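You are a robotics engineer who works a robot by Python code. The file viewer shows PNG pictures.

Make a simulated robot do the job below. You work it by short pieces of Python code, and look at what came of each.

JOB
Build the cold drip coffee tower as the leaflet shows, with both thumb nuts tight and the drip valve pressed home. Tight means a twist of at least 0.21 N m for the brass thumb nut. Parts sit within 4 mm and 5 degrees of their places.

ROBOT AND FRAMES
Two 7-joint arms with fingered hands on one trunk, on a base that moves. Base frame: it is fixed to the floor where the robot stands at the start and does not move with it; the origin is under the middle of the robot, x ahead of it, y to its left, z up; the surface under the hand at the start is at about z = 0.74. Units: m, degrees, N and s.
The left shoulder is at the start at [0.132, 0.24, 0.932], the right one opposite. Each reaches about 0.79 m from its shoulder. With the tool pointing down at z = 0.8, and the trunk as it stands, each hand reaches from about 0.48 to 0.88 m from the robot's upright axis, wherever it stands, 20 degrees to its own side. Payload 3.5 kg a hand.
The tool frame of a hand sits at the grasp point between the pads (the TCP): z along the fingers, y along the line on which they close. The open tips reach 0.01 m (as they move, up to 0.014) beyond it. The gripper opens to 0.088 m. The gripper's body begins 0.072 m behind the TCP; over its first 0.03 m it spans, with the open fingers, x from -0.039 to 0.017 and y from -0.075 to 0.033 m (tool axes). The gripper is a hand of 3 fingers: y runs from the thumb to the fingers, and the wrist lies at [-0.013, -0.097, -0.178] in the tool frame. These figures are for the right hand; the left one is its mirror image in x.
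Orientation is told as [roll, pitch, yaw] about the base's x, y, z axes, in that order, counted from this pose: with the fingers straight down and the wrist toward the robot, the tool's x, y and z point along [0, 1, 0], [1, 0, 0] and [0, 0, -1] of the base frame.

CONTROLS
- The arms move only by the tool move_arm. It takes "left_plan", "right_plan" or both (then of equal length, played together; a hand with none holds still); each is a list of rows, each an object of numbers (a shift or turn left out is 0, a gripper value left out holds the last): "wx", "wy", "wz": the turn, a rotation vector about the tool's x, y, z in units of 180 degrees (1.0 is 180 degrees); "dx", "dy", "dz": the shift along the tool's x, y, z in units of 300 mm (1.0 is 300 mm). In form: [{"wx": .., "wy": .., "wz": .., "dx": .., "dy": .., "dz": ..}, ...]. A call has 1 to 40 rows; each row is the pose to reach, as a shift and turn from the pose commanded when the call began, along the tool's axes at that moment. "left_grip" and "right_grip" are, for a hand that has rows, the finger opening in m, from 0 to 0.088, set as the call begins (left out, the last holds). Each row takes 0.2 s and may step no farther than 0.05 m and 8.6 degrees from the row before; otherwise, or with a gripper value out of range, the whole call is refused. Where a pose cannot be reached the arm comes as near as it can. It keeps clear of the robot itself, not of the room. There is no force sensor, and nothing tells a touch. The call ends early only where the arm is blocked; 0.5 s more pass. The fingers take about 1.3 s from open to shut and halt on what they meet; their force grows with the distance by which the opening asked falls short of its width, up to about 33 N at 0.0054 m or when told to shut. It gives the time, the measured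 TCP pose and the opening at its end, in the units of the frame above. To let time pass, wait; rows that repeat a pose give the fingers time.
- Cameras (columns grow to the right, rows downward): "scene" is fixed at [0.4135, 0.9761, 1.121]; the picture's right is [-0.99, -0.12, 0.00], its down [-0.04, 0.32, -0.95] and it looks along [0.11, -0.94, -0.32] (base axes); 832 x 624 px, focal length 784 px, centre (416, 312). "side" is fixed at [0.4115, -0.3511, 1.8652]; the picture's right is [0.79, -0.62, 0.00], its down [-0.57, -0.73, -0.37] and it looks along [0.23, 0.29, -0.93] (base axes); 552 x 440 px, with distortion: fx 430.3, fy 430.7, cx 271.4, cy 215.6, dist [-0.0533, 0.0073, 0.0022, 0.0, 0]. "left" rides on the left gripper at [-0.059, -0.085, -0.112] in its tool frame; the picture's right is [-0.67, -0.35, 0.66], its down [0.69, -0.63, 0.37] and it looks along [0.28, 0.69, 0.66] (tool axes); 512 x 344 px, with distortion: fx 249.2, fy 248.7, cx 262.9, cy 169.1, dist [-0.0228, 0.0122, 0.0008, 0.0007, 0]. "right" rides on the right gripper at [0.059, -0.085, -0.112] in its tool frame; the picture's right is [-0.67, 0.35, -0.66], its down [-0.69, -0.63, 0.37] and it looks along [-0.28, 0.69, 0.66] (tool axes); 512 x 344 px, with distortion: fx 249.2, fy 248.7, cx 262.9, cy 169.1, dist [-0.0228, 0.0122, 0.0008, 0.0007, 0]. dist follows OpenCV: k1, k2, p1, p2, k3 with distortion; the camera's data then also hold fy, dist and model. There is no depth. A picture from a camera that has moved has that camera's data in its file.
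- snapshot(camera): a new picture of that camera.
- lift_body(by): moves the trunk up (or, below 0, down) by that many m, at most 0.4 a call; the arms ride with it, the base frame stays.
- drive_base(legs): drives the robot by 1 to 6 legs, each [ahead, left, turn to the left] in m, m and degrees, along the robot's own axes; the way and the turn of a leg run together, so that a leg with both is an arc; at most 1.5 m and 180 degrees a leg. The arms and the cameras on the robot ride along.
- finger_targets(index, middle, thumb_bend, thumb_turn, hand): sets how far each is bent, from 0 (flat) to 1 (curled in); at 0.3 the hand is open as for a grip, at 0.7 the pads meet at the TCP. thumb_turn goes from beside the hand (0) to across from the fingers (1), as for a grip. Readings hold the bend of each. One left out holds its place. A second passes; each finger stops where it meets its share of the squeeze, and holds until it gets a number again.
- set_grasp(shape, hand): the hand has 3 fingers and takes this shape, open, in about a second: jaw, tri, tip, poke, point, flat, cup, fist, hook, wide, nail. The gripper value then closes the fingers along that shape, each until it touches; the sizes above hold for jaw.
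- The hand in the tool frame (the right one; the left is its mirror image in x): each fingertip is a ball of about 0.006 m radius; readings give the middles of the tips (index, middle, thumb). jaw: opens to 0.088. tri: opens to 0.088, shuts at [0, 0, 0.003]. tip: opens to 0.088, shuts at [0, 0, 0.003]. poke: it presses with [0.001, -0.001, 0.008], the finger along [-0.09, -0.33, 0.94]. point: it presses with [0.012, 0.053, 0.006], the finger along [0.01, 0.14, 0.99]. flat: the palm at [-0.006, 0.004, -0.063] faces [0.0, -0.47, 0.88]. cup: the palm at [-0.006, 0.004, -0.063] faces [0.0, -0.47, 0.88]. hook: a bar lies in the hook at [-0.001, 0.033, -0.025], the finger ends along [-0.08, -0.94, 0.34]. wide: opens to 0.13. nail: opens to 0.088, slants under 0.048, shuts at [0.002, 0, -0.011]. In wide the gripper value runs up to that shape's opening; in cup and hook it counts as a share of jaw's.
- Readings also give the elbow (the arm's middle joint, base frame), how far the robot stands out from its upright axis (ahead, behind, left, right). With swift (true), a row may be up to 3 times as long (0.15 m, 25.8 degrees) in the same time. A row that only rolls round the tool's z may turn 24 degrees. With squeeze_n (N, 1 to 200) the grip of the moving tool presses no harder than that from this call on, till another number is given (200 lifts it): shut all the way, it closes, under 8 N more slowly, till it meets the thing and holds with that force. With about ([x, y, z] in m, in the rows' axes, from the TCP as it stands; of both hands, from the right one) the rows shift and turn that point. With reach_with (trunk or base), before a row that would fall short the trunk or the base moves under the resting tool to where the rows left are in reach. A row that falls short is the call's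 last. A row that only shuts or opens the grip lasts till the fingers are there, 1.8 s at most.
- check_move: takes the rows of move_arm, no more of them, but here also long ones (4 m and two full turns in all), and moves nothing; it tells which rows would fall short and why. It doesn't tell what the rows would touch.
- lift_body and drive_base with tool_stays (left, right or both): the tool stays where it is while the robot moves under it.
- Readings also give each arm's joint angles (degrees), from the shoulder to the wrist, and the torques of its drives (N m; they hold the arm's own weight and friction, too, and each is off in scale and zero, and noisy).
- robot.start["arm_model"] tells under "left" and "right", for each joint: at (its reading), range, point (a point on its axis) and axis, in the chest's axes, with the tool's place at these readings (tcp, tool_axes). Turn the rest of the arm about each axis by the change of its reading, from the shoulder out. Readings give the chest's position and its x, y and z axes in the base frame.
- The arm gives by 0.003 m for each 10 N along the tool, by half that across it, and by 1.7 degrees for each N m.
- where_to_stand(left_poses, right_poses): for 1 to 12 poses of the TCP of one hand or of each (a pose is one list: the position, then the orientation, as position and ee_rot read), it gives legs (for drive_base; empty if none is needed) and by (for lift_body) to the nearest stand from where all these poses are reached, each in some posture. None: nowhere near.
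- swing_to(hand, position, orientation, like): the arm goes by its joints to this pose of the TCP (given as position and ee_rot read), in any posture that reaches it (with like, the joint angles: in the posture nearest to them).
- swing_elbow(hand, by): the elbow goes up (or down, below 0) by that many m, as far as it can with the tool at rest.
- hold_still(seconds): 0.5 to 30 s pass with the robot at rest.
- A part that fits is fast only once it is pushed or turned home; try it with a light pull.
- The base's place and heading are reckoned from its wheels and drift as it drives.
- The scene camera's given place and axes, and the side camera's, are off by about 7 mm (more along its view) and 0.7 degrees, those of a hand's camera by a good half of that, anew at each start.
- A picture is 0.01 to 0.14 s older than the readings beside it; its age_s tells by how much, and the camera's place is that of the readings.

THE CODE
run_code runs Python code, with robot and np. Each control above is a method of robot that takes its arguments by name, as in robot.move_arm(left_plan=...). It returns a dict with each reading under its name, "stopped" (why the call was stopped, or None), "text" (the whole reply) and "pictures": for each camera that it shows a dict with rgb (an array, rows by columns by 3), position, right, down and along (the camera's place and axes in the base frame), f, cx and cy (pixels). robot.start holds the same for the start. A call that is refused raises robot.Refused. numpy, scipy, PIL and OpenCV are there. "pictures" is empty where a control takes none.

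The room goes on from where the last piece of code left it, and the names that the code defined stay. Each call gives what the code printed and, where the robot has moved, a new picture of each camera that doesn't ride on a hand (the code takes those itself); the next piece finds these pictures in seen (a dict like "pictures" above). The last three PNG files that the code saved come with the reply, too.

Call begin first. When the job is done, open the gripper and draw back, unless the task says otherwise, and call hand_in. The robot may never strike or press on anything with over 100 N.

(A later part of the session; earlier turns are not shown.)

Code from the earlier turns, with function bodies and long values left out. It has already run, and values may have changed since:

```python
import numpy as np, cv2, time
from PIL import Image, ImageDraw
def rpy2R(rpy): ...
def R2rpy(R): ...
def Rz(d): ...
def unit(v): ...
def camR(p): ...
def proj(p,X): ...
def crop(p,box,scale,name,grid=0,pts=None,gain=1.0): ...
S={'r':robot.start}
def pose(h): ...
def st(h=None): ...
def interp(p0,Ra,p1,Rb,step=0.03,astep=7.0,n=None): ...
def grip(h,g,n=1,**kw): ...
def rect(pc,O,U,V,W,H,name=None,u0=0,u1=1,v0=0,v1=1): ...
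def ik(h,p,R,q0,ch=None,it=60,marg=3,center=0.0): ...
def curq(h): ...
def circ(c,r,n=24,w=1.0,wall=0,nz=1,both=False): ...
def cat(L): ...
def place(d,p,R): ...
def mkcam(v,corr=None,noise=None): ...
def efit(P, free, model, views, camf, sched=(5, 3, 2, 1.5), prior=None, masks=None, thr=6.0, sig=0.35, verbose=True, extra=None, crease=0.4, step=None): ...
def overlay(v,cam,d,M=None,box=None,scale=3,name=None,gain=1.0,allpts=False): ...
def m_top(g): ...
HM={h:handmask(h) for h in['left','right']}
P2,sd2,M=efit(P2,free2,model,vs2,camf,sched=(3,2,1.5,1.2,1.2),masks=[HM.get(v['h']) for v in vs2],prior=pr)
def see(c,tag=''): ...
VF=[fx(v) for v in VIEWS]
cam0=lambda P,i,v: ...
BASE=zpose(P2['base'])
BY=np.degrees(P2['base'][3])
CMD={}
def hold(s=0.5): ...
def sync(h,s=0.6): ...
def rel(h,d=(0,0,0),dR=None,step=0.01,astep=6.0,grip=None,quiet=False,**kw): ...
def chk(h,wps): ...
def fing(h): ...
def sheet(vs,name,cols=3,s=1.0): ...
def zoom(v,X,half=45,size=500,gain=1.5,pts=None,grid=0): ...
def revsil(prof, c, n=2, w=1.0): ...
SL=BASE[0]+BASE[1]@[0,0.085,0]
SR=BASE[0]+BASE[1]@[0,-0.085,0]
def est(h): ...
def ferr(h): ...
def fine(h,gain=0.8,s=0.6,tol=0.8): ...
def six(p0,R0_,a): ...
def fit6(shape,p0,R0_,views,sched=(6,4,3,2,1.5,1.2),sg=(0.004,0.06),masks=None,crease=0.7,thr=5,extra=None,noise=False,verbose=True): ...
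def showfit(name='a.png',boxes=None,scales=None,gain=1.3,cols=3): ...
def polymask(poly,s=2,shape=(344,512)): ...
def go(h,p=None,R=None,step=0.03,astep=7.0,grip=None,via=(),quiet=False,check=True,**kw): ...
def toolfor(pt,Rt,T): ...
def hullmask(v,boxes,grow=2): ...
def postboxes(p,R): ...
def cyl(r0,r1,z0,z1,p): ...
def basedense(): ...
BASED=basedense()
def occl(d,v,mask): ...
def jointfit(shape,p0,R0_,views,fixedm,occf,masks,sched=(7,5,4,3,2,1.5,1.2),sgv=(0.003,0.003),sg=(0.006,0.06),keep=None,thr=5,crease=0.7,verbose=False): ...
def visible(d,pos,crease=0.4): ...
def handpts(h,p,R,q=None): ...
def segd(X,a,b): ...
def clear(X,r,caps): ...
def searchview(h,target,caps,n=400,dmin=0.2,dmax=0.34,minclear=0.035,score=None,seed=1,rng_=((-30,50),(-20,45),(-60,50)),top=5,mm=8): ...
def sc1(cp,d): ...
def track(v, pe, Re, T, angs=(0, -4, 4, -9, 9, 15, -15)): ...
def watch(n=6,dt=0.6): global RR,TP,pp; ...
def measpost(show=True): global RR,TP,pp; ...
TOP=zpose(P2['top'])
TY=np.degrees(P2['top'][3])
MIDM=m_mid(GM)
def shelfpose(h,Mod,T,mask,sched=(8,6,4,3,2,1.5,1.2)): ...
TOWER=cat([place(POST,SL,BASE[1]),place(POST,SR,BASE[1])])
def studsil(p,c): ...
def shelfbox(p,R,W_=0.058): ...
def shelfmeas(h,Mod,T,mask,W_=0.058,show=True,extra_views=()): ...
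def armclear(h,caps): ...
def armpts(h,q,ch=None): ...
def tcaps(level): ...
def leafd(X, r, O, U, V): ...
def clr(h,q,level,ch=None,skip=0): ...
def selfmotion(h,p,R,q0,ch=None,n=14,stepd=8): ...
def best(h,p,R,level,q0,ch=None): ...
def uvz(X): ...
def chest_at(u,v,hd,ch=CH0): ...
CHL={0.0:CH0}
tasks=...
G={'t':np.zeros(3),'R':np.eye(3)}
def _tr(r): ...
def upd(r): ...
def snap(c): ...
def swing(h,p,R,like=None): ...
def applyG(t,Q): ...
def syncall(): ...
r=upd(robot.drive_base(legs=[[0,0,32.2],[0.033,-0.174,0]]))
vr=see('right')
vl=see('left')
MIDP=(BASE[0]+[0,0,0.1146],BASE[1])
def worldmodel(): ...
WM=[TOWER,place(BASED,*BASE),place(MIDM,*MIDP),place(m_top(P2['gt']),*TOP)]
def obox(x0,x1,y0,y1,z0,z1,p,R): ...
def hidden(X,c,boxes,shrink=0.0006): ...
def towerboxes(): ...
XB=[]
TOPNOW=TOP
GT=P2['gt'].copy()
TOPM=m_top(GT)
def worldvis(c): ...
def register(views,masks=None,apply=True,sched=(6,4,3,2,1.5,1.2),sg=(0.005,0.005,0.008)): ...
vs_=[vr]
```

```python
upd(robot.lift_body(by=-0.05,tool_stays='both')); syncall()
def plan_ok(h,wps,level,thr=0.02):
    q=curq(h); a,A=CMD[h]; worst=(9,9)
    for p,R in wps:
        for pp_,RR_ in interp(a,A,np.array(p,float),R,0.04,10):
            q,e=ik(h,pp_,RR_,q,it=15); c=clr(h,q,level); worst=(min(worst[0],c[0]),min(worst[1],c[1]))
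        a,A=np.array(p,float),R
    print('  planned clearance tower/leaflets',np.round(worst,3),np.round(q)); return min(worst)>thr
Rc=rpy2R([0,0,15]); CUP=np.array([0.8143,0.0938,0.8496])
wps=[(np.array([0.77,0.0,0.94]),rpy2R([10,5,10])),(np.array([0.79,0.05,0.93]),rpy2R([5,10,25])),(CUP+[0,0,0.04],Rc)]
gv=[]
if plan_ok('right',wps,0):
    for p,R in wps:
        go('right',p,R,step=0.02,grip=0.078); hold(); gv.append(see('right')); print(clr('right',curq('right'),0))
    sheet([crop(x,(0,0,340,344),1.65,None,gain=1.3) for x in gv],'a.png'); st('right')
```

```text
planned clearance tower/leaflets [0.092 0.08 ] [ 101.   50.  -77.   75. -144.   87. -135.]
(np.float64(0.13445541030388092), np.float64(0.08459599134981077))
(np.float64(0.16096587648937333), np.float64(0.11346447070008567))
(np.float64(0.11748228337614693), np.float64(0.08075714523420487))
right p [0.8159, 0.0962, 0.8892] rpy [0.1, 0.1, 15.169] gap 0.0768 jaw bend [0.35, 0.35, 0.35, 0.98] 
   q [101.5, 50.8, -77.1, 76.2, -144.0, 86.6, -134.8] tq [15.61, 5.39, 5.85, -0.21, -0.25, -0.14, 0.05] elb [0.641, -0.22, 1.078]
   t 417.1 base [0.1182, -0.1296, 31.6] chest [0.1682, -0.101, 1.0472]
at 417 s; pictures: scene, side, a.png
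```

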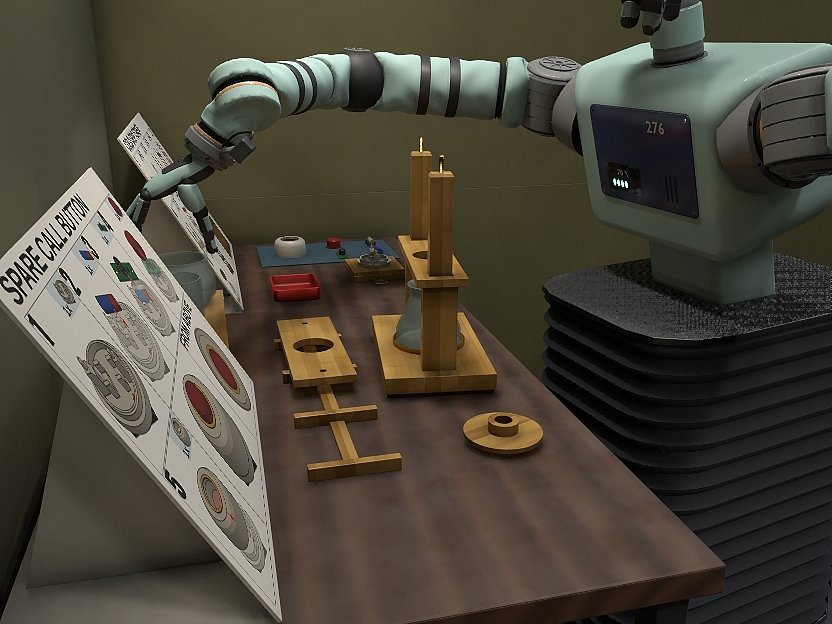

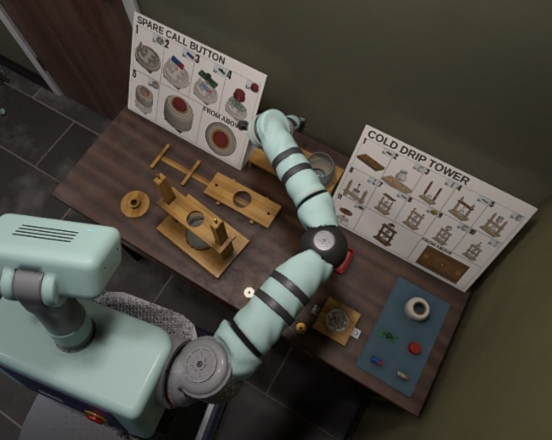

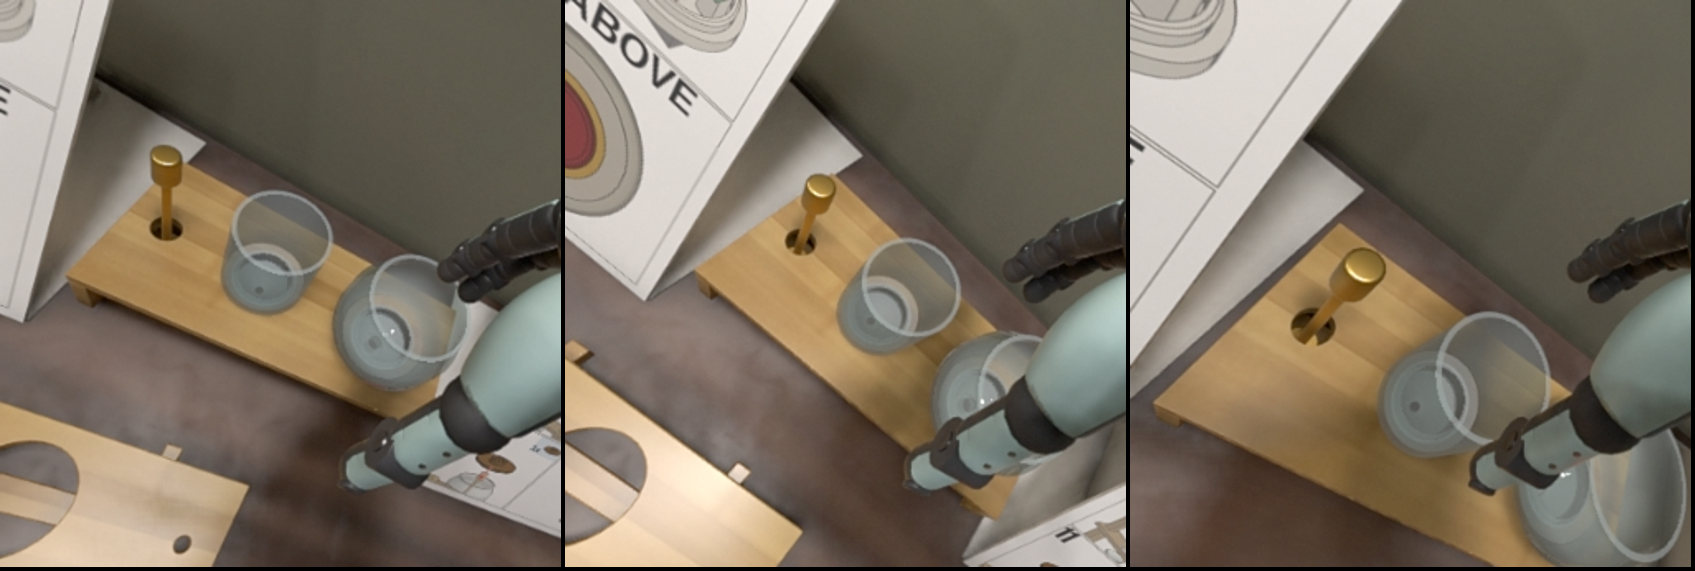

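```python
def fitrim(a0,views,masks,sg=(0.002,0.002,0.002,0.001),sched=(2.5,2,1.5,1.2),thr=4,n=40,side=None):
    PP=dict(a=np.array(a0,float)); fr=dict(a=list(sg))
    for i in range(len(views)): PP[f'n#{i}']=np.zeros(6); fr[f'n#{i}']=[0.0005]*3+[0.001]*3
    mod=lambda P,v,c: circ(P['a'][:3],P['a'][3],n,both=True)
    Q,sd,M=efit(PP,fr,mod,views,cam0,sched=sched,masks=masks,thr=thr); S['fit']=dict(Q=Q,sd=sd,mod=mod,views=views); print(np.round(Q['a'],4),np.round(sd['a']*1000,2)); return Q['a']
HR=HM['right']
cupr=fitrim([0.8143,0.0938,0.8496,0.0292],gv+[VF[12],VF[13]],[HR]*5,sched=(1.5,1.2,1.2)); showfit('a.png',scales=[4]*5,cols=3)
glor=fitrim([0.8498,0.0032,0.8495,0.038],gv+[VF[12],VF[13]],[HR]*5,sched=(1.5,1.2,1.2)); showfit('b.png',scales=[3.5]*5,cols=3)
sheet([zoom(x,[0.789,0.159,0.83],55,550,grid=10) for x in gv],'c.png')
```

```text
n 189 med|r| 0.068 inl 1.0
[0.8153 0.0943 0.8489 0.029 ] [0.53 0.3  0.68 0.11]
n 134 med|r| 0.066 inl 1.0
[0.8511 0.0033 0.8489 0.038 ] [0.64 0.31 0.65 0.16]
at 417 s; pictures: a.png, b.png, c.png
```

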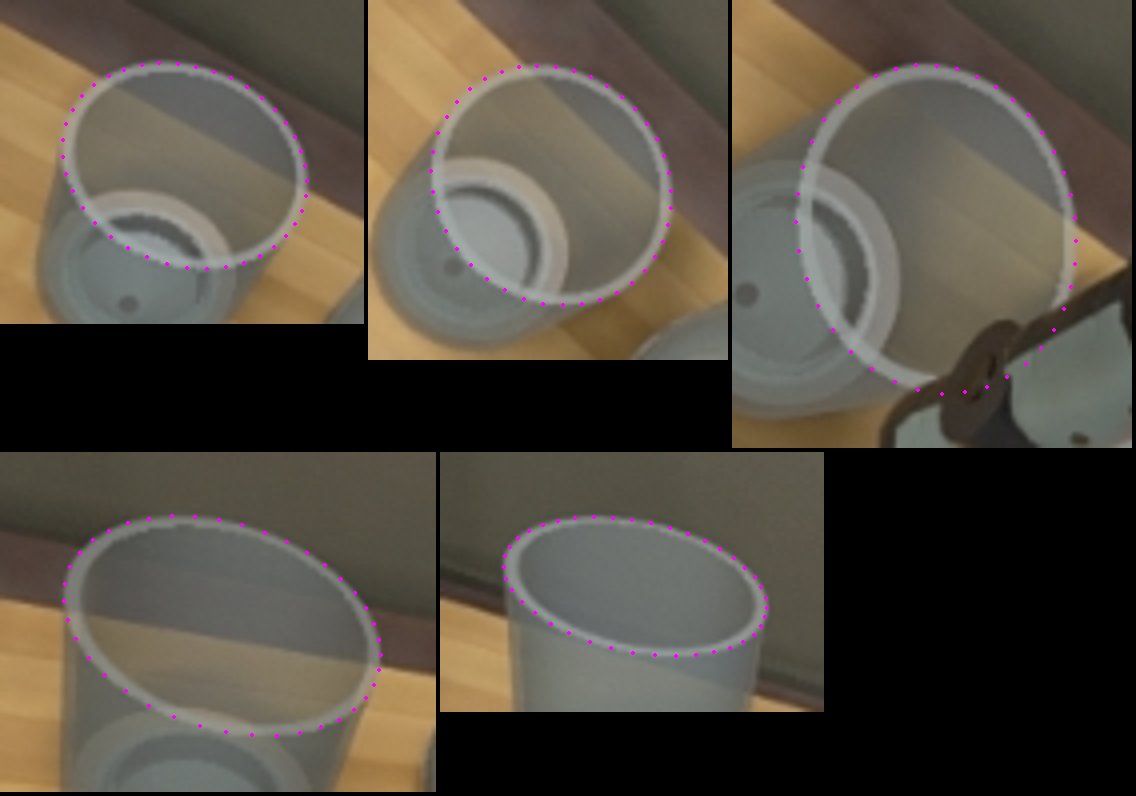

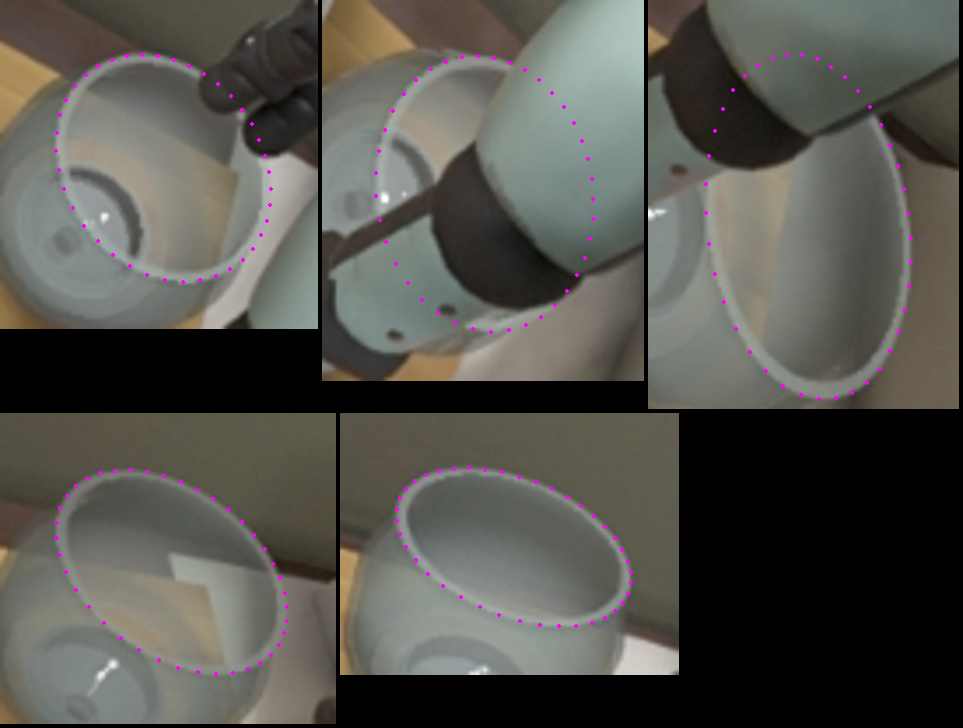

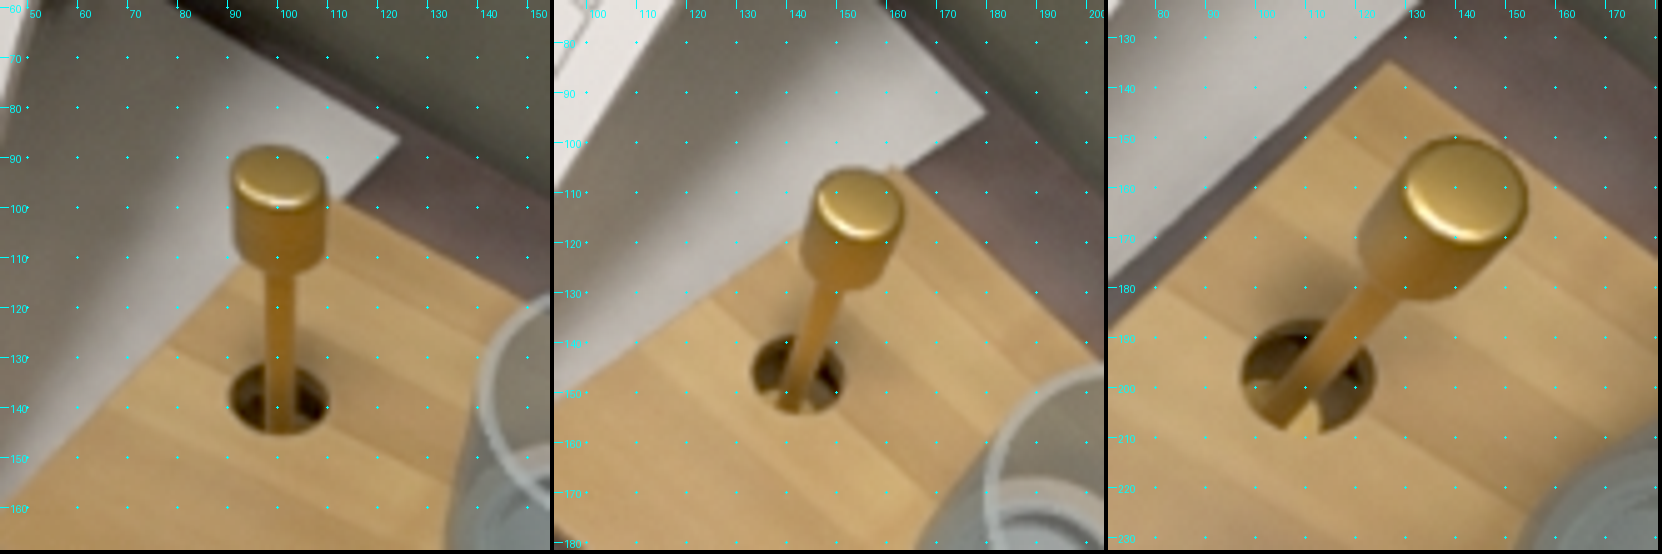

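```python
gc=cupr[:3]+Rc@[0.001,0,0]+[0,0,-0.0075]
go('right',gc+[0,0,0.025],Rc,grip=0.072); fine('right'); go('right',gc,Rc,step=0.006); hold(); print(ferr('right'))
MRs=polymask([(1024,340),(840,250),(720,228),(660,240),(545,300),(500,360),(540,400),(560,400),(480,470),(400,510),(385,560),(420,595),(520,570),(620,540),(750,470),(890,688),(1024,688)])
def m_cup(c): return cat([circ([0,0,0],0.029,40,both=True),revsil([(0.029,-0.055),(0.029,-0.005)],c,8)])
ims=[]
for g_ in [0.062,0.057,0.0525]:
    grip('right',g_,n=4,squeeze_n=7); hold(); fing('right'); v=see('right'); ims.append(overlay(v,mkcam(v),place(m_cup(v['position']-cupr[:3]),cupr[:3],np.eye(3)),box=(130,120,330,300),scale=2.8,gain=1.3))
sheet(ims,'a.png')
```

```text
off by [-0.8  4.1  0.5] [0.07 0.12 0.17]
  fine [ 0.5  3.7 -0.3] [0.08 0.17 0.15] -> [ 0.4 -0.2  0.4] [0.06 0.14 0.13]
(array([-0.5, -0.6, -0.1]), array([0.07, 0.13, 0.13]))
  gap 0.0636 bend [0.42, 0.41, 0.41, 0.99] tips [[0.0048, 0.0358, 0.0043], [-0.0087, 0.0374, 0.0022], [0.0, -0.0385, 0.0037]]
  gap 0.0584 bend [0.44, 0.44, 0.44, 0.99] tips [[0.0052, 0.0341, 0.0045], [-0.0093, 0.0335, 0.003], [0.0006, -0.0354, 0.0026]]
  gap 0.0537 bend [0.46, 0.46, 0.45, 1.0] tips [[0.0055, 0.0329, 0.0043], [-0.009, 0.0327, 0.0023], [-0.0004, -0.0322, 0.003]]
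at 427 s; pictures: scene, side, a.png
```

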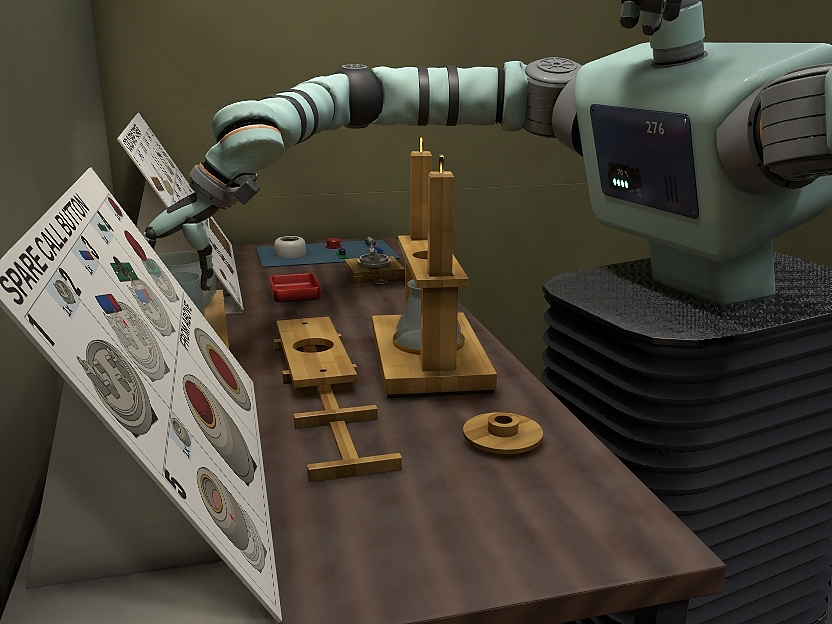

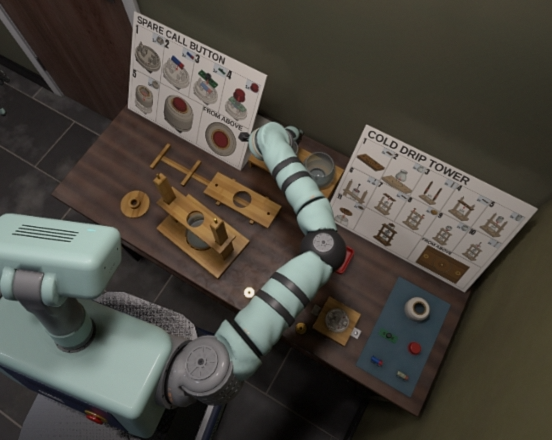

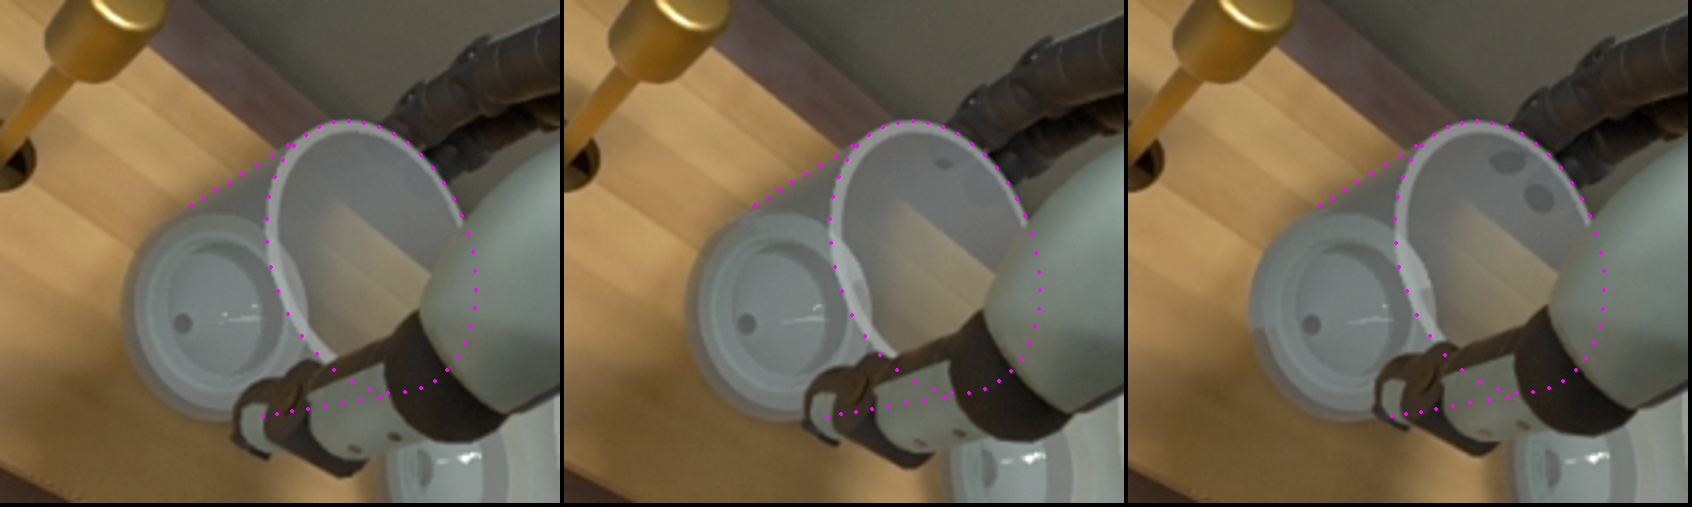

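```python
def roundpose(h,shape,T,mask,sched=(4,3,2,1.5,1.2),others=(),omasks=(),thr=3,sg=(0.003,0.05)):
    pe,Re,v=est(h)
    p_,R_=fit6(shape,pe+Re@T[0],Re@T[1],[v]+list(others),masks=[mask]+list(omasks),sched=sched,verbose=False,thr=thr,sg=[sg[0]]*3+[sg[1],sg[1],0])
    return p_,R_,(Re.T@(p_-pe),Re.T@R_)
def tiltof(R): return np.round(np.degrees([-R[1,2],R[0,2]]),1)
pe,Re,_=est('right'); TC=(Re.T@(cupr[:3]-pe),Re.T)
for dz in [0.0,0.006,0.01,0.025]:
    if dz: rel('right',[0,0,dz],step=0.004); hold()
    p_,R_,TC=roundpose('right',m_cup,TC,MRs); print(p_,tiltof(R_),np.round(TC[0]*1000,1),S['r']['right_finger_gap'])
    if TC[0][2]>-0.003: print('slips'); break
showfit(boxes=[(100,100,350,320)],scales=[3])
```

```text
[0.8151 0.0942 0.849 ] [-0.1 -0.2] [-0.9  0.1 -7.8] 0.0537
[0.8142 0.0923 0.856 ] [0.2 0.1] [-1.   0.1 -8.1] 0.0537
[0.8148 0.0924 0.8661] [-0.2  0. ] [-0.7 -0.2 -8. ] 0.0535
[0.8142 0.0932 0.8899] [0.2 0.2] [-0.5 -0.3 -7.8] 0.0533
at 432 s; pictures: scene, side, a.png
```

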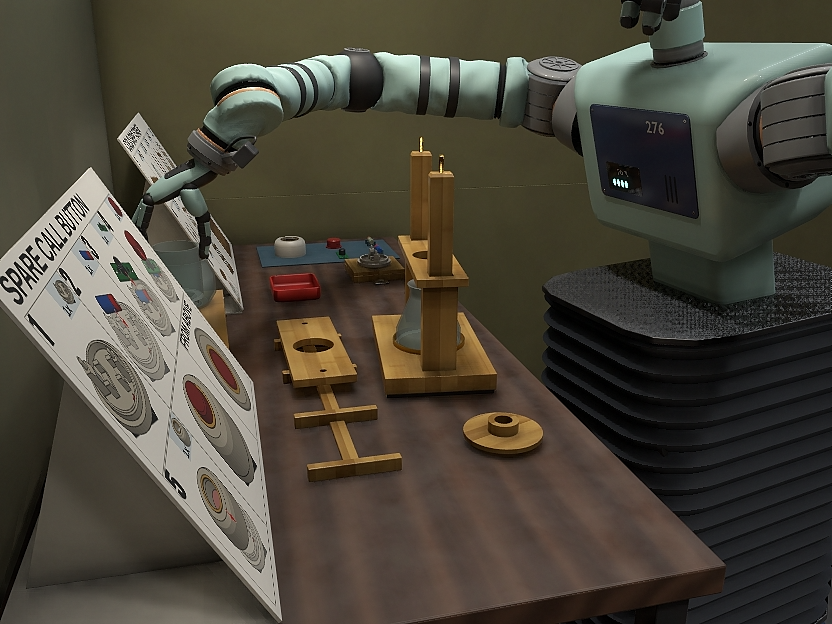

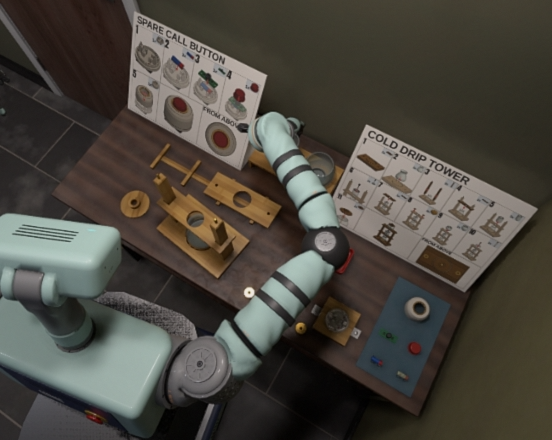

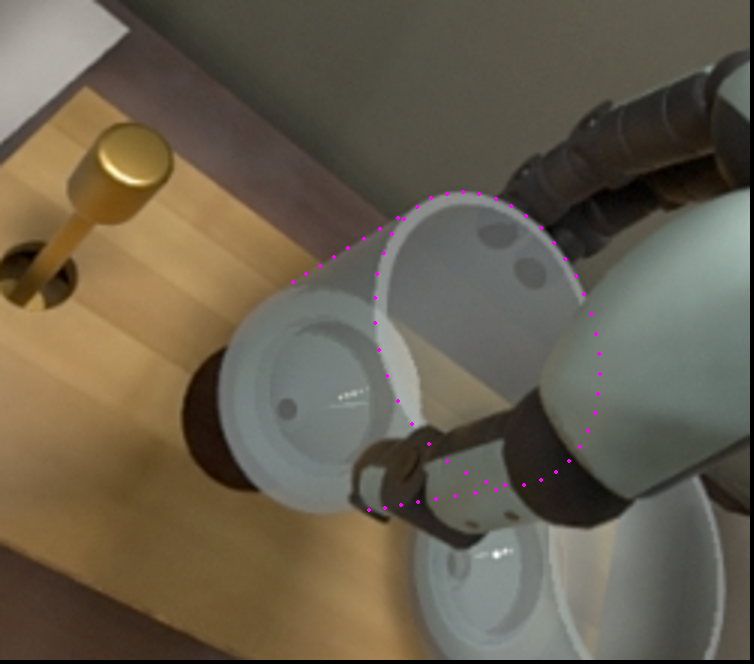

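```python
Rp=rpy2R([0,0,BY])
wps=[(np.array([0.80,0.085,0.96]),Rc),(np.array([0.68,0.06,1.03]),Rp),(np.array([0.58,0.075,1.07]),Rp),(BASE[0]+[0,0,0.30],Rp),(BASE[0]+[0,0,0.172],Rp)]
print(plan_ok('right',wps,0)); print(chk('right',wps))
go('right',*wps[0],step=0.012); go('right',*wps[1],step=0.015); hold(0.8); print(clr('right',curq('right'),0))
s=see('scene'); p_,R_,TC=roundpose('right',m_cup,TC,MRs,others=[s],omasks=[None]); print(p_,tiltof(R_),np.round(TC[0]*1000,1))
def profpic(s,p_,z0,z1,rmax,name,res=0.00012,gain=1.6):
    n=unit(np.r_[(p_-s['position'])[:2],0]); e=np.array([n[1],-n[0],0]); Wd=int(2*rmax/res); H=int((z1-z0)/res)
    out=rect(s,p_-e*rmax+[0,0,z1],e*2*rmax,np.array([0,0,z0-z1]),Wd,H); im=crop(out,None,1,None,gain=gain); d=ImageDraw.Draw(im)
    for z in np.arange(np.ceil(z0*100)/100,z1,0.01):
        d.text((2,(z1-z)/res-5),f'{z*1000:.0f}',fill=(0,255,255))
        for x in np.arange(-np.floor(rmax*100)/100,rmax,0.01): X=(x+rmax)/res;Y=(z1-z)/res; d.ellipse([X-1,Y-1,X+1,Y+1],fill=(0,255,255))
    if name: im.save(name)
    return im
profpic(s,p_,-0.105,0.015,0.05,'a.png');
```

```text
planned clearance tower/leaflets [0.028 0.085] [ 121.   45.  -80.  128. -148.  127.  -98.]
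True
every row is in reach
right fingertips at the last pose, as now bent (base frame): [[0.53, 0.071, 0.935], [0.533, 0.058, 0.936], [0.469, 0.052, 0.936]]
(np.float64(0.09632937240227613), np.float64(0.16792400033194443))
[0.6798 0.0576 1.0367] [0.4 1. ] [-1.6  0.5 -6.2]
at 438 s; pictures: scene, side, a.png
```

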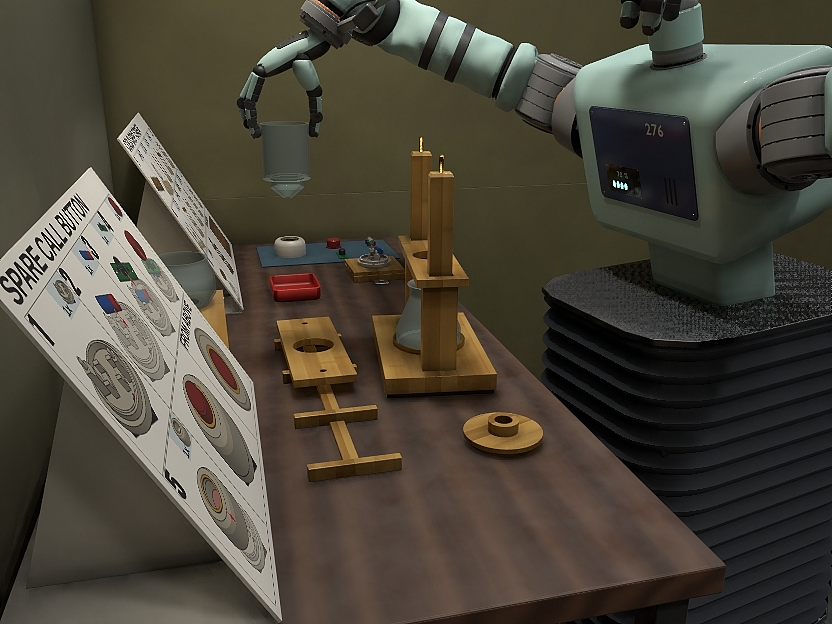

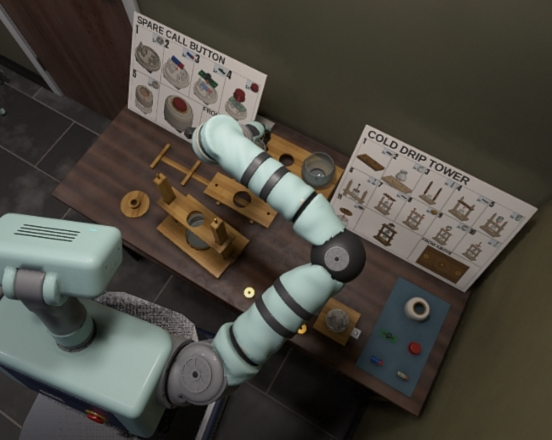

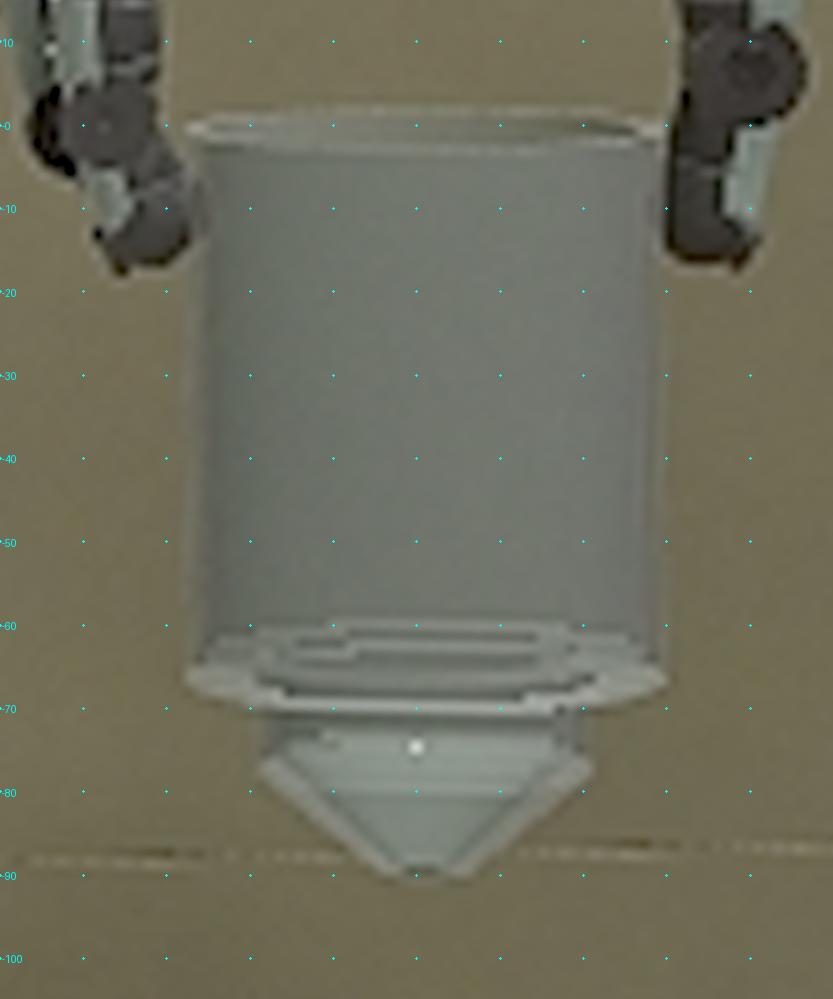

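```python
def m_cup(c): return cat([circ([0,0,0],0.029,40,both=True),revsil([(0.029,-0.062),(0.029,-0.005)],c,8),revsil([(0.006,-0.0895),(0.020,-0.077)],c,3,w=0.7)])
go('right',*wps[2],step=0.015); go('right',*wps[3],step=0.015); print(clr('right',curq('right'),0))
pt,Rt=toolfor(BASE[0]+[0,0,0.1146+0.066+0.035],np.eye(3),(TC[0],Rp.T)); go('right',pt,Rt,step=0.01); hold(0.8); print(clr('right',curq('right'),0)); st('right')
def roundmeas(h,shape,T,mask,occ,target,tip,show=True,scene=True,thr=3,boxes=None,extra=None,exviews=()):
    pe,Re,v=est(h); vs_=[v]; ms=[mask]
    if scene: vs_.append(see('scene')); ms.append(None)
    for x,m_ in exviews: vs_.append(x); ms.append(m_)
    p0,R0_=fit6(shape,pe+Re@T[0],Re@T[1],[v],masks=[mask],sched=(4,3,2,1.5),verbose=False,thr=thr,sg=[0.003]*3+[0.03,0.03,0])
    PP=dict(a=np.zeros(6)); fr=dict(a=[0.003]*3+[0.04,0.04,0]); D={}
    for i,x in enumerate(vs_):
        PP[f'n#{i}']=np.zeros(6); fr[f'n#{i}']=[0.001]*3+[0.002]*3 if x['h'] in('left','right') else [0.0004]*3+[0.0004]*3
        d=worldvis(x['position'])
        if extra is not None: d=cat([d,extra(x['position'])])
        D[id(x)]=occl(d,x,hullmask(x,occ(p0,R0_),2))
    def mod(P,x,c):
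        p,R=six(p0,R0_,P['a']); d=place(shape(R.T@(c-p)),p,R); d['w']=d['w']*~hidden(d['X'],c,towerboxes()); return cat([d,D[id(x)]])
    Q,sd,M=efit(PP,fr,mod,vs_,cam0,sched=(3,2.5,2,1.5,1.2),masks=ms,thr=thr,verbose=False,crease=0.6); S['fit']=dict(Q=Q,sd=sd,mod=mod,views=vs_)
    p_,R_=six(p0,R0_,Q['a']); corr=camR(v)@Q['n#0'][:3]; T=(Re.T@(p_-corr-pe),Re.T@R_)
    print('top',np.round((p_-target)*1000,1),'tip',np.round((p_+R_@[0,0,tip]-target-[0,0,tip])*1000,1),'tilt',tiltof(R_),'corr',np.round(corr*1000,1),'inhand',np.round(T[0]*1000,1),'sd',np.round(sd['a'][:3]*1000,1),'gap',S['r'][h+'_finger_gap'])
    if show:
        bx=[(0,0,512,344)]+[None]*(len(vs_)-1)
        if scene: u=proj(vs_[1],p_+[0,0,tip/2])[0]; bx[1]=(u[0]-55,u[1]-65,u[0]+55,u[1]+65)
        showfit(boxes=bx,scales=[2,5.3,2],cols=2)
    return p_,R_,T
CUPT=BASE[0]+[0,0,0.1146+0.066]
cupocc=lambda p,R: [cyl(.029,.029,-.066,0,p),cyl(.006,.021,-.09,-.066,p)]
p_,R_,TC=roundmeas('right',m_cup,TC,MRs,cupocc,CUPT,-0.076)
```

```text
(np.float64(0.0764231577932348), np.float64(0.30345418750718184))
(np.float64(0.04121770712062961), np.float64(0.26044731669571025))
right p [0.4992, 0.0629, 0.9767] rpy [0.0, 0.1, 13.569] gap 0.0523 jaw bend [0.45, 0.46, 0.47, 0.99] 
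   q [125.9, 46.5, -75.8, 127.2, -142.8, 129.8, -102.7] tq [11.08, 3.97, 5.25, -2.04, -0.36, -0.09, 0.08] elb [0.602, -0.18, 1.185]
   t 444.7 base [0.1182, -0.1296, 31.6] chest [0.1691, -0.1, 1.044]
top [-2.7 -0.3 35.8] tip [-3.4 -0.5 35.8] tilt [-0.2  0.5] corr [-1.5  0.8  0.4] inhand [-1.7  0.5 -6. ] sd [0.2 0.2 0.2] gap 0.0523
at 445 s; pictures: scene, side, a.png
```

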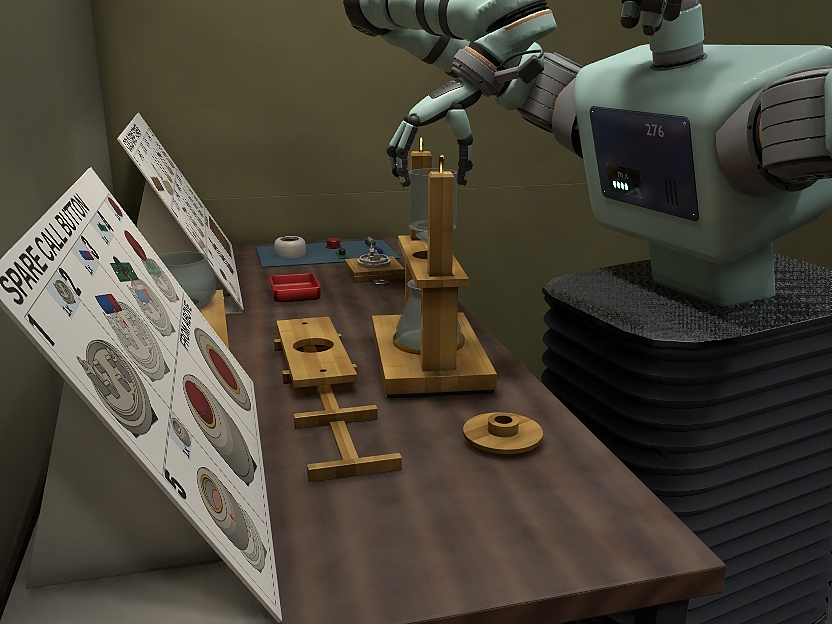

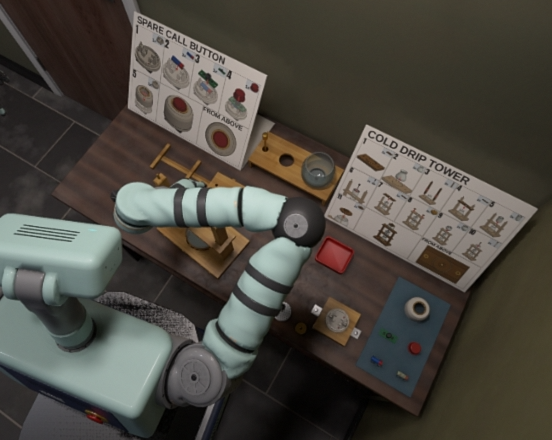

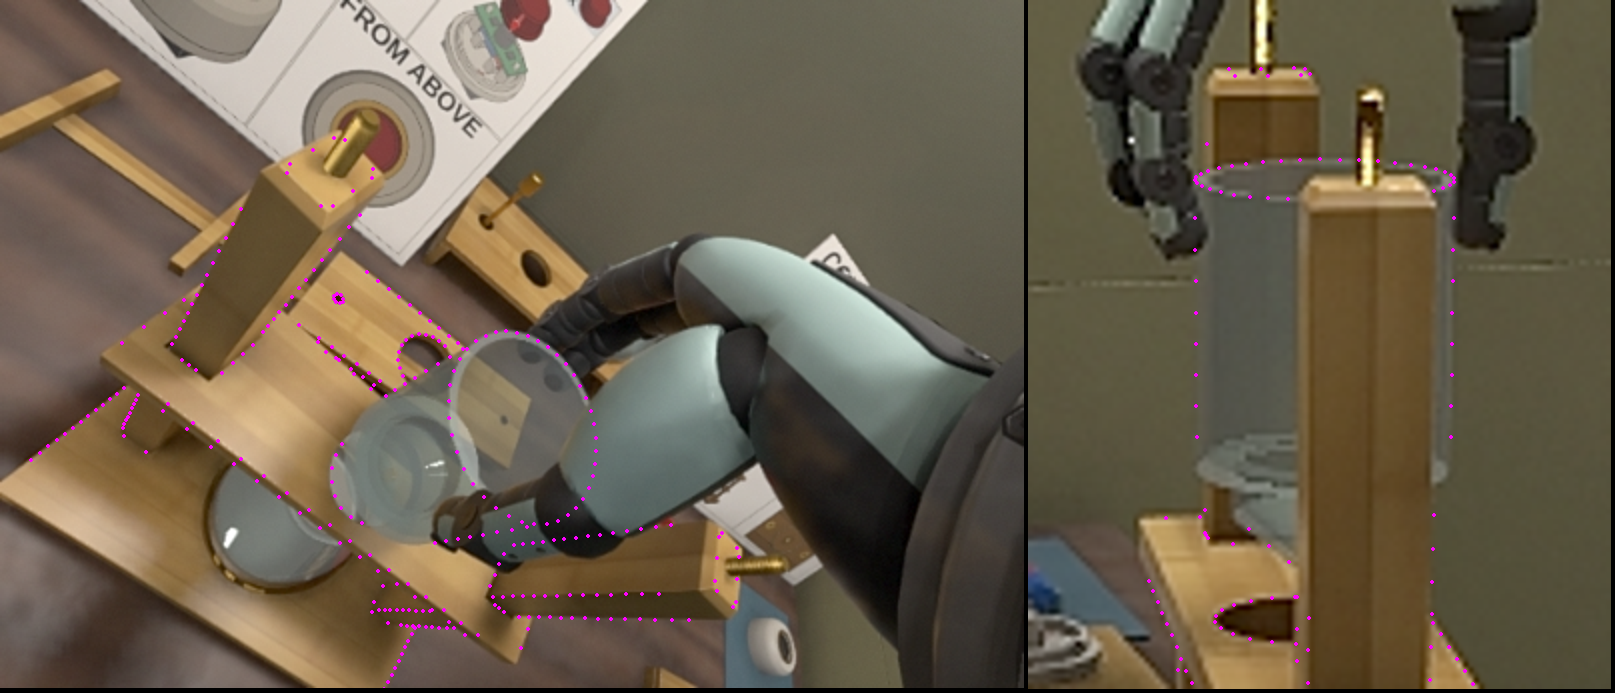

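```python
rel('right',[0.0032,0.0004,-0.01],step=0.004); rel('right',[0,0,-0.011],step=0.003); hold()
p_,R_,TC=roundmeas('right',m_cup,TC,MRs,cupocc,CUPT,-0.076,show=False)
e=CUPT-(p_+R_@[0,0,-0.076]+[0,0,0.076])
rel('right',[e[0],e[1],-0.002],quiet=True); rel('right',[0,0,e[2]+0.002-0.001],step=0.002,quiet=True); hold()
p_,R_,TC=roundmeas('right',m_cup,TC,MRs,cupocc,CUPT,-0.076); print(clr('right',curq('right'),0))
```

```text
top [ 0.6 -1.  13.8] tip [ 0.4 -0.9 13.8] tilt [0.1 0.2] corr [-1.5 -0.1  0.4] inhand [-1.9  0.3 -5.9] sd [0.2 0.2 0.2] gap 0.0523
top [1.2 0.1 0.1] tip [ 1.2 -0.1  0.1] tilt [-0.2 -0.1] corr [-0.7 -0.6 -0.4] inhand [-2.4  0.4 -7.3] sd [0.2 0.2 0.2] gap 0.0523
(np.float64(0.027009647762593736), np.float64(0.23837733663406496))
at 450 s; pictures: scene, side, a.png
```

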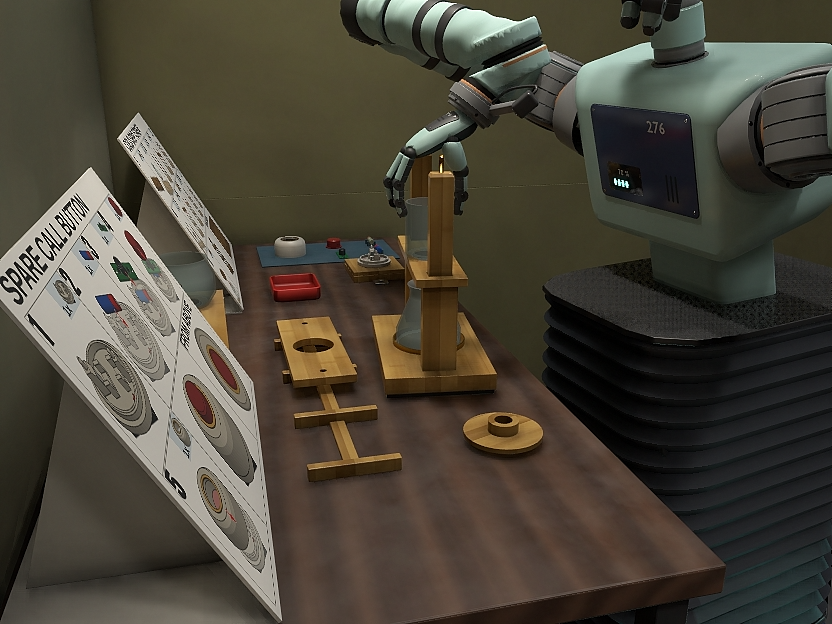

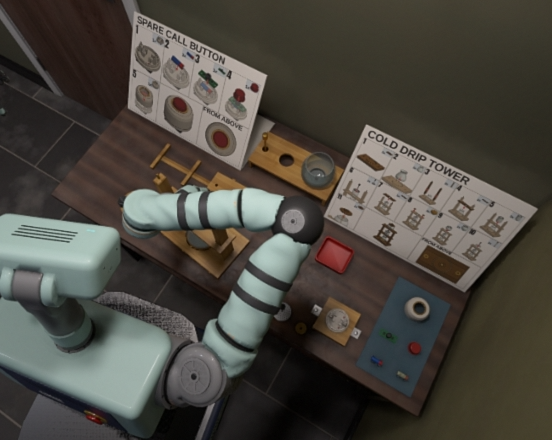

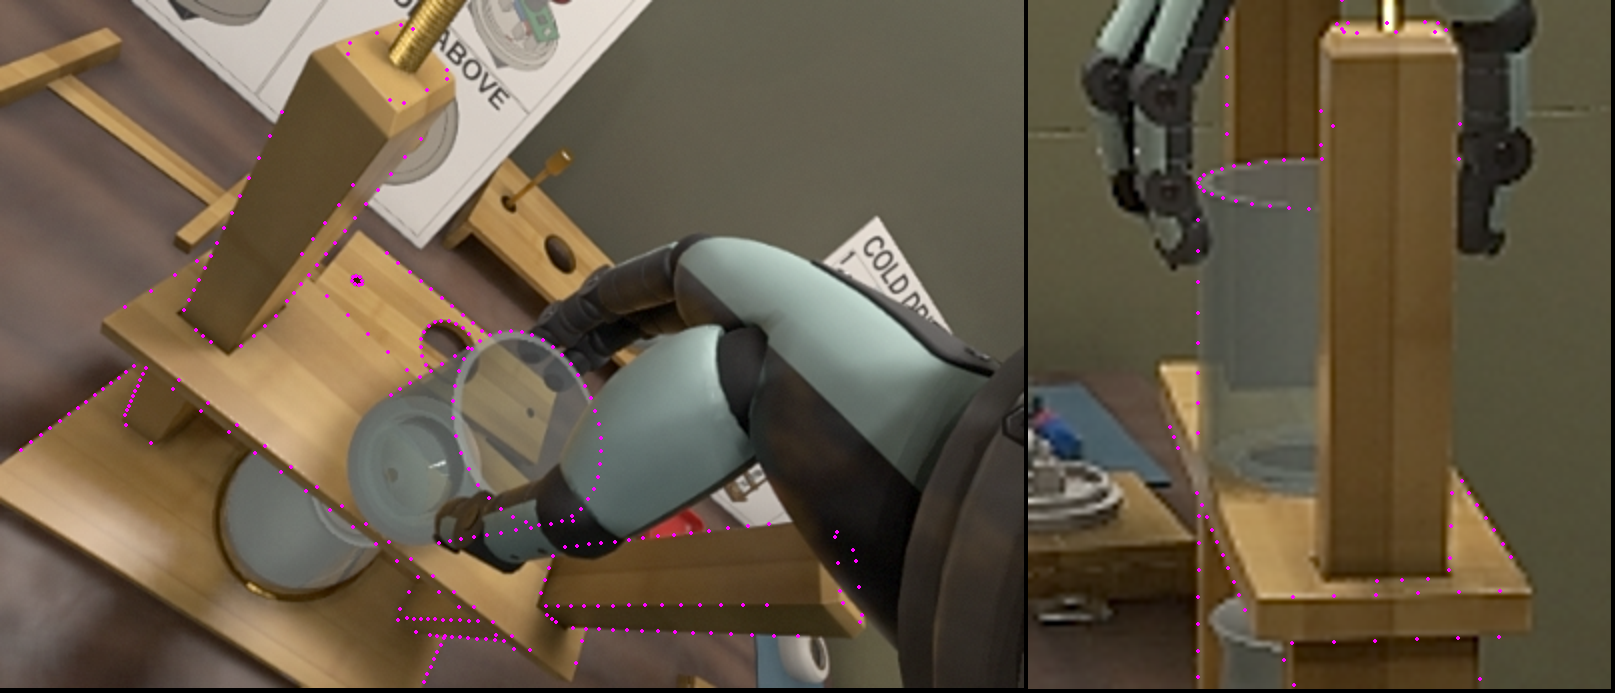

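```python
grip('right',0.075,n=5,squeeze_n=200); rel('right',[0,0,0.03],step=0.008); rel('right',[0,0,0.10],step=0.02); hold()
p_,R_,_=roundmeas('right',m_cup,(pose('right')[1].T@(CUPT-pose('right')[0]),pose('right')[1].T),HM['right'],cupocc,CUPT,-0.076,show=False); CUPNOW=p_
go('right',[0.62,-0.10,1.10],rpy2R([5,5,10])); XB=[obox(-.025,.025,-.025,.025,-.066,0,CUPNOW,BASE[1])]
tp=TOP[0]+TOP[1]@[0,-0.0655,-0.001]; tq=BASE[0]+BASE[1]@[0,-0.0655,0.24]
tasks=[('filter',[0.545,-0.225,0.81],[0,-30],1),('nut1',[0.508,-0.134,0.75],[0,-30],2),('nut2',[0.557,-0.288,0.75],[0,-30],2),('filterIn',[0.502,0.063,0.96],[13],0),('filterUp',[0.502,0.063,1.06],[13],0),('topEnd',tp,[TY-90],1),('topPl',tq+[0,0,0.03],[BY-90],1)]
for u,v,hd,lf in [(-0.05,-0.12,18,0.0),(-0.05,-0.12,18,0.1),(-0.02,-0.10,12,0.1)]:
    ch=chest_at(u,v,hd,CHL[lf]); print(u,v,hd,lf)
    for nm,p,ys,lev in tasks:
        for y in ys:
            b=best('right',p,rpy2R([0,0,y]),lev,np.array([120,60,-80,100,-130,95,-120.]),ch); print('   ',nm,round(y),b if b is None else (b[0],b[1],uvz(b[2])))
```

```text
top [ 2.3 -0.7 -6.7] tip [-1.1  1.1 -6.6] tilt [1.3 2.6] corr [ 0.7  1.1 -0. ] inhand [ -4.9   1.9 128.3] sd [0.3 0.3 0.6] gap 0.0739
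-0.05 -0.12 18 0.0
    filter 0 None
    filter -30 (array([0.061, 0.249]), [167, 73, -143, 137, -128, 89, -73], array([ 0.237, -0.545,  1.15 ]))
    nut1 0 (array([0.062, 0.228]), [159, 52, -141, 141, -140, 68, -58], array([ 0.296, -0.45 ,  1.16 ]))
    nut1 -30 (array([0.007, 0.241]), [164, 36, -144, 132, -111, 65, -41], array([ 0.297, -0.364,  1.18 ]))
    nut2 0 (array([0.155, 0.234]), [32, 99, -10, 141, -152, 90, -122], array([ 0.135, -0.666,  0.97 ]))
    nut2 -30 (array([0.108, 0.25 ]), [91, 95, -70, 141, -161, 117, -100], array([ 0.197, -0.647,  0.99 ]))
    filterIn 13 (array([0.033, 0.245]), [129, 37, -60, 100, -161, 140, -144], array([ 0.381, -0.397,  1.05 ]))
    filterUp 13 (array([0.076, 0.294]), [141, 36, -58, 84, -161, 147, -160], array([ 0.357, -0.377,  1.11 ]))
    topEnd -69 (array([-0.036,  0.063]), [119, 16, -87, 38, -161, 141, -106], array([ 0.395, -0.306,  0.96 ]))
    topPl -76 None
-0.05 -0.12 18 0.1
    filter 0 (array([0.11 , 0.234]), [127, 69, -139, 128, -157, 63, -72], array([ 0.233, -0.554,  1.2  ]))
    filter -30 (array([0.061, 0.249]), [100, 70, -101, 124, -159, 105, -82], array([ 0.248, -0.571,  1.12 ]))
    nut1 0 (array([0.062, 0.229]), [118, 45, -132, 122, -159, 73, -59], array([ 0.314, -0.457,  1.16 ]))
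    nut1 -30 (array([0.007, 0.241]), [120, 36, -131, 114, -136, 80, -45], array([ 0.323, -0.407,  1.16 ]))
    nut2 0 None
    nut2 -30 (array([0.108, 0.25 ]), [116, 65, -139, 121, -154, 74, -55], array([ 0.255, -0.552,  1.16 ]))
    filterIn 13 (array([0.033, 0.245]), [106, 33, -68, 98, -161, 119, -131], array([ 0.336, -0.401,  1.11 ]))
    filterUp 13 (array([0.076, 0.294]), [114, 33, -60, 91, -161, 130, -145], array([ 0.331, -0.388,  1.15 ]))
    topEnd -69 None
    topPl -76 (array([0.006, 0.316]), [154, 11, -144, 62, -73, 120, -88], array([ 0.246, -0.248,  1.28 ]))
-0.02 -0.1 12 0.1
    filter 0 (array([0.11 , 0.234]), [129, 64, -141, 129, -158, 60, -69], array([ 0.241, -0.535,  1.21 ]))
    filter -30 (array([0.061, 0.249]), [135, 48, -144, 124, -137, 67, -49], array([ 0.279, -0.465,  1.23 ]))
    nut1 0 (array([0.062, 0.228]), [122, 38, -136, 124, -159, 68, -52], array([ 0.322, -0.438,  1.17 ]))
    nut1 -30 (array([0.007, 0.241]), [133, 19, -144, 116, -125, 59, -30], array([ 0.321, -0.331,  1.2  ]))
    nut2 0 None
    nut2 -30 (array([0.108, 0.25 ]), [119, 60, -141, 121, -154, 71, -53], array([ 0.263, -0.533,  1.17 ]))
    filterIn 13 (array([0.033, 0.245]), [106, 30, -67, 101, -161, 119, -131], array([ 0.336, -0.401,  1.11 ]))
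    filterUp 13 (array([0.076, 0.294]), [114, 30, -58, 94, -161, 130, -145], array([ 0.331, -0.388,  1.15 ]))
    topEnd -69 None
    topPl -76 (array([0.006, 0.316]), [136, 22, -98, 67, -136, 158, -97], array([ 0.306, -0.314,  1.23 ]))
at 457 s; pictures: scene, side
```

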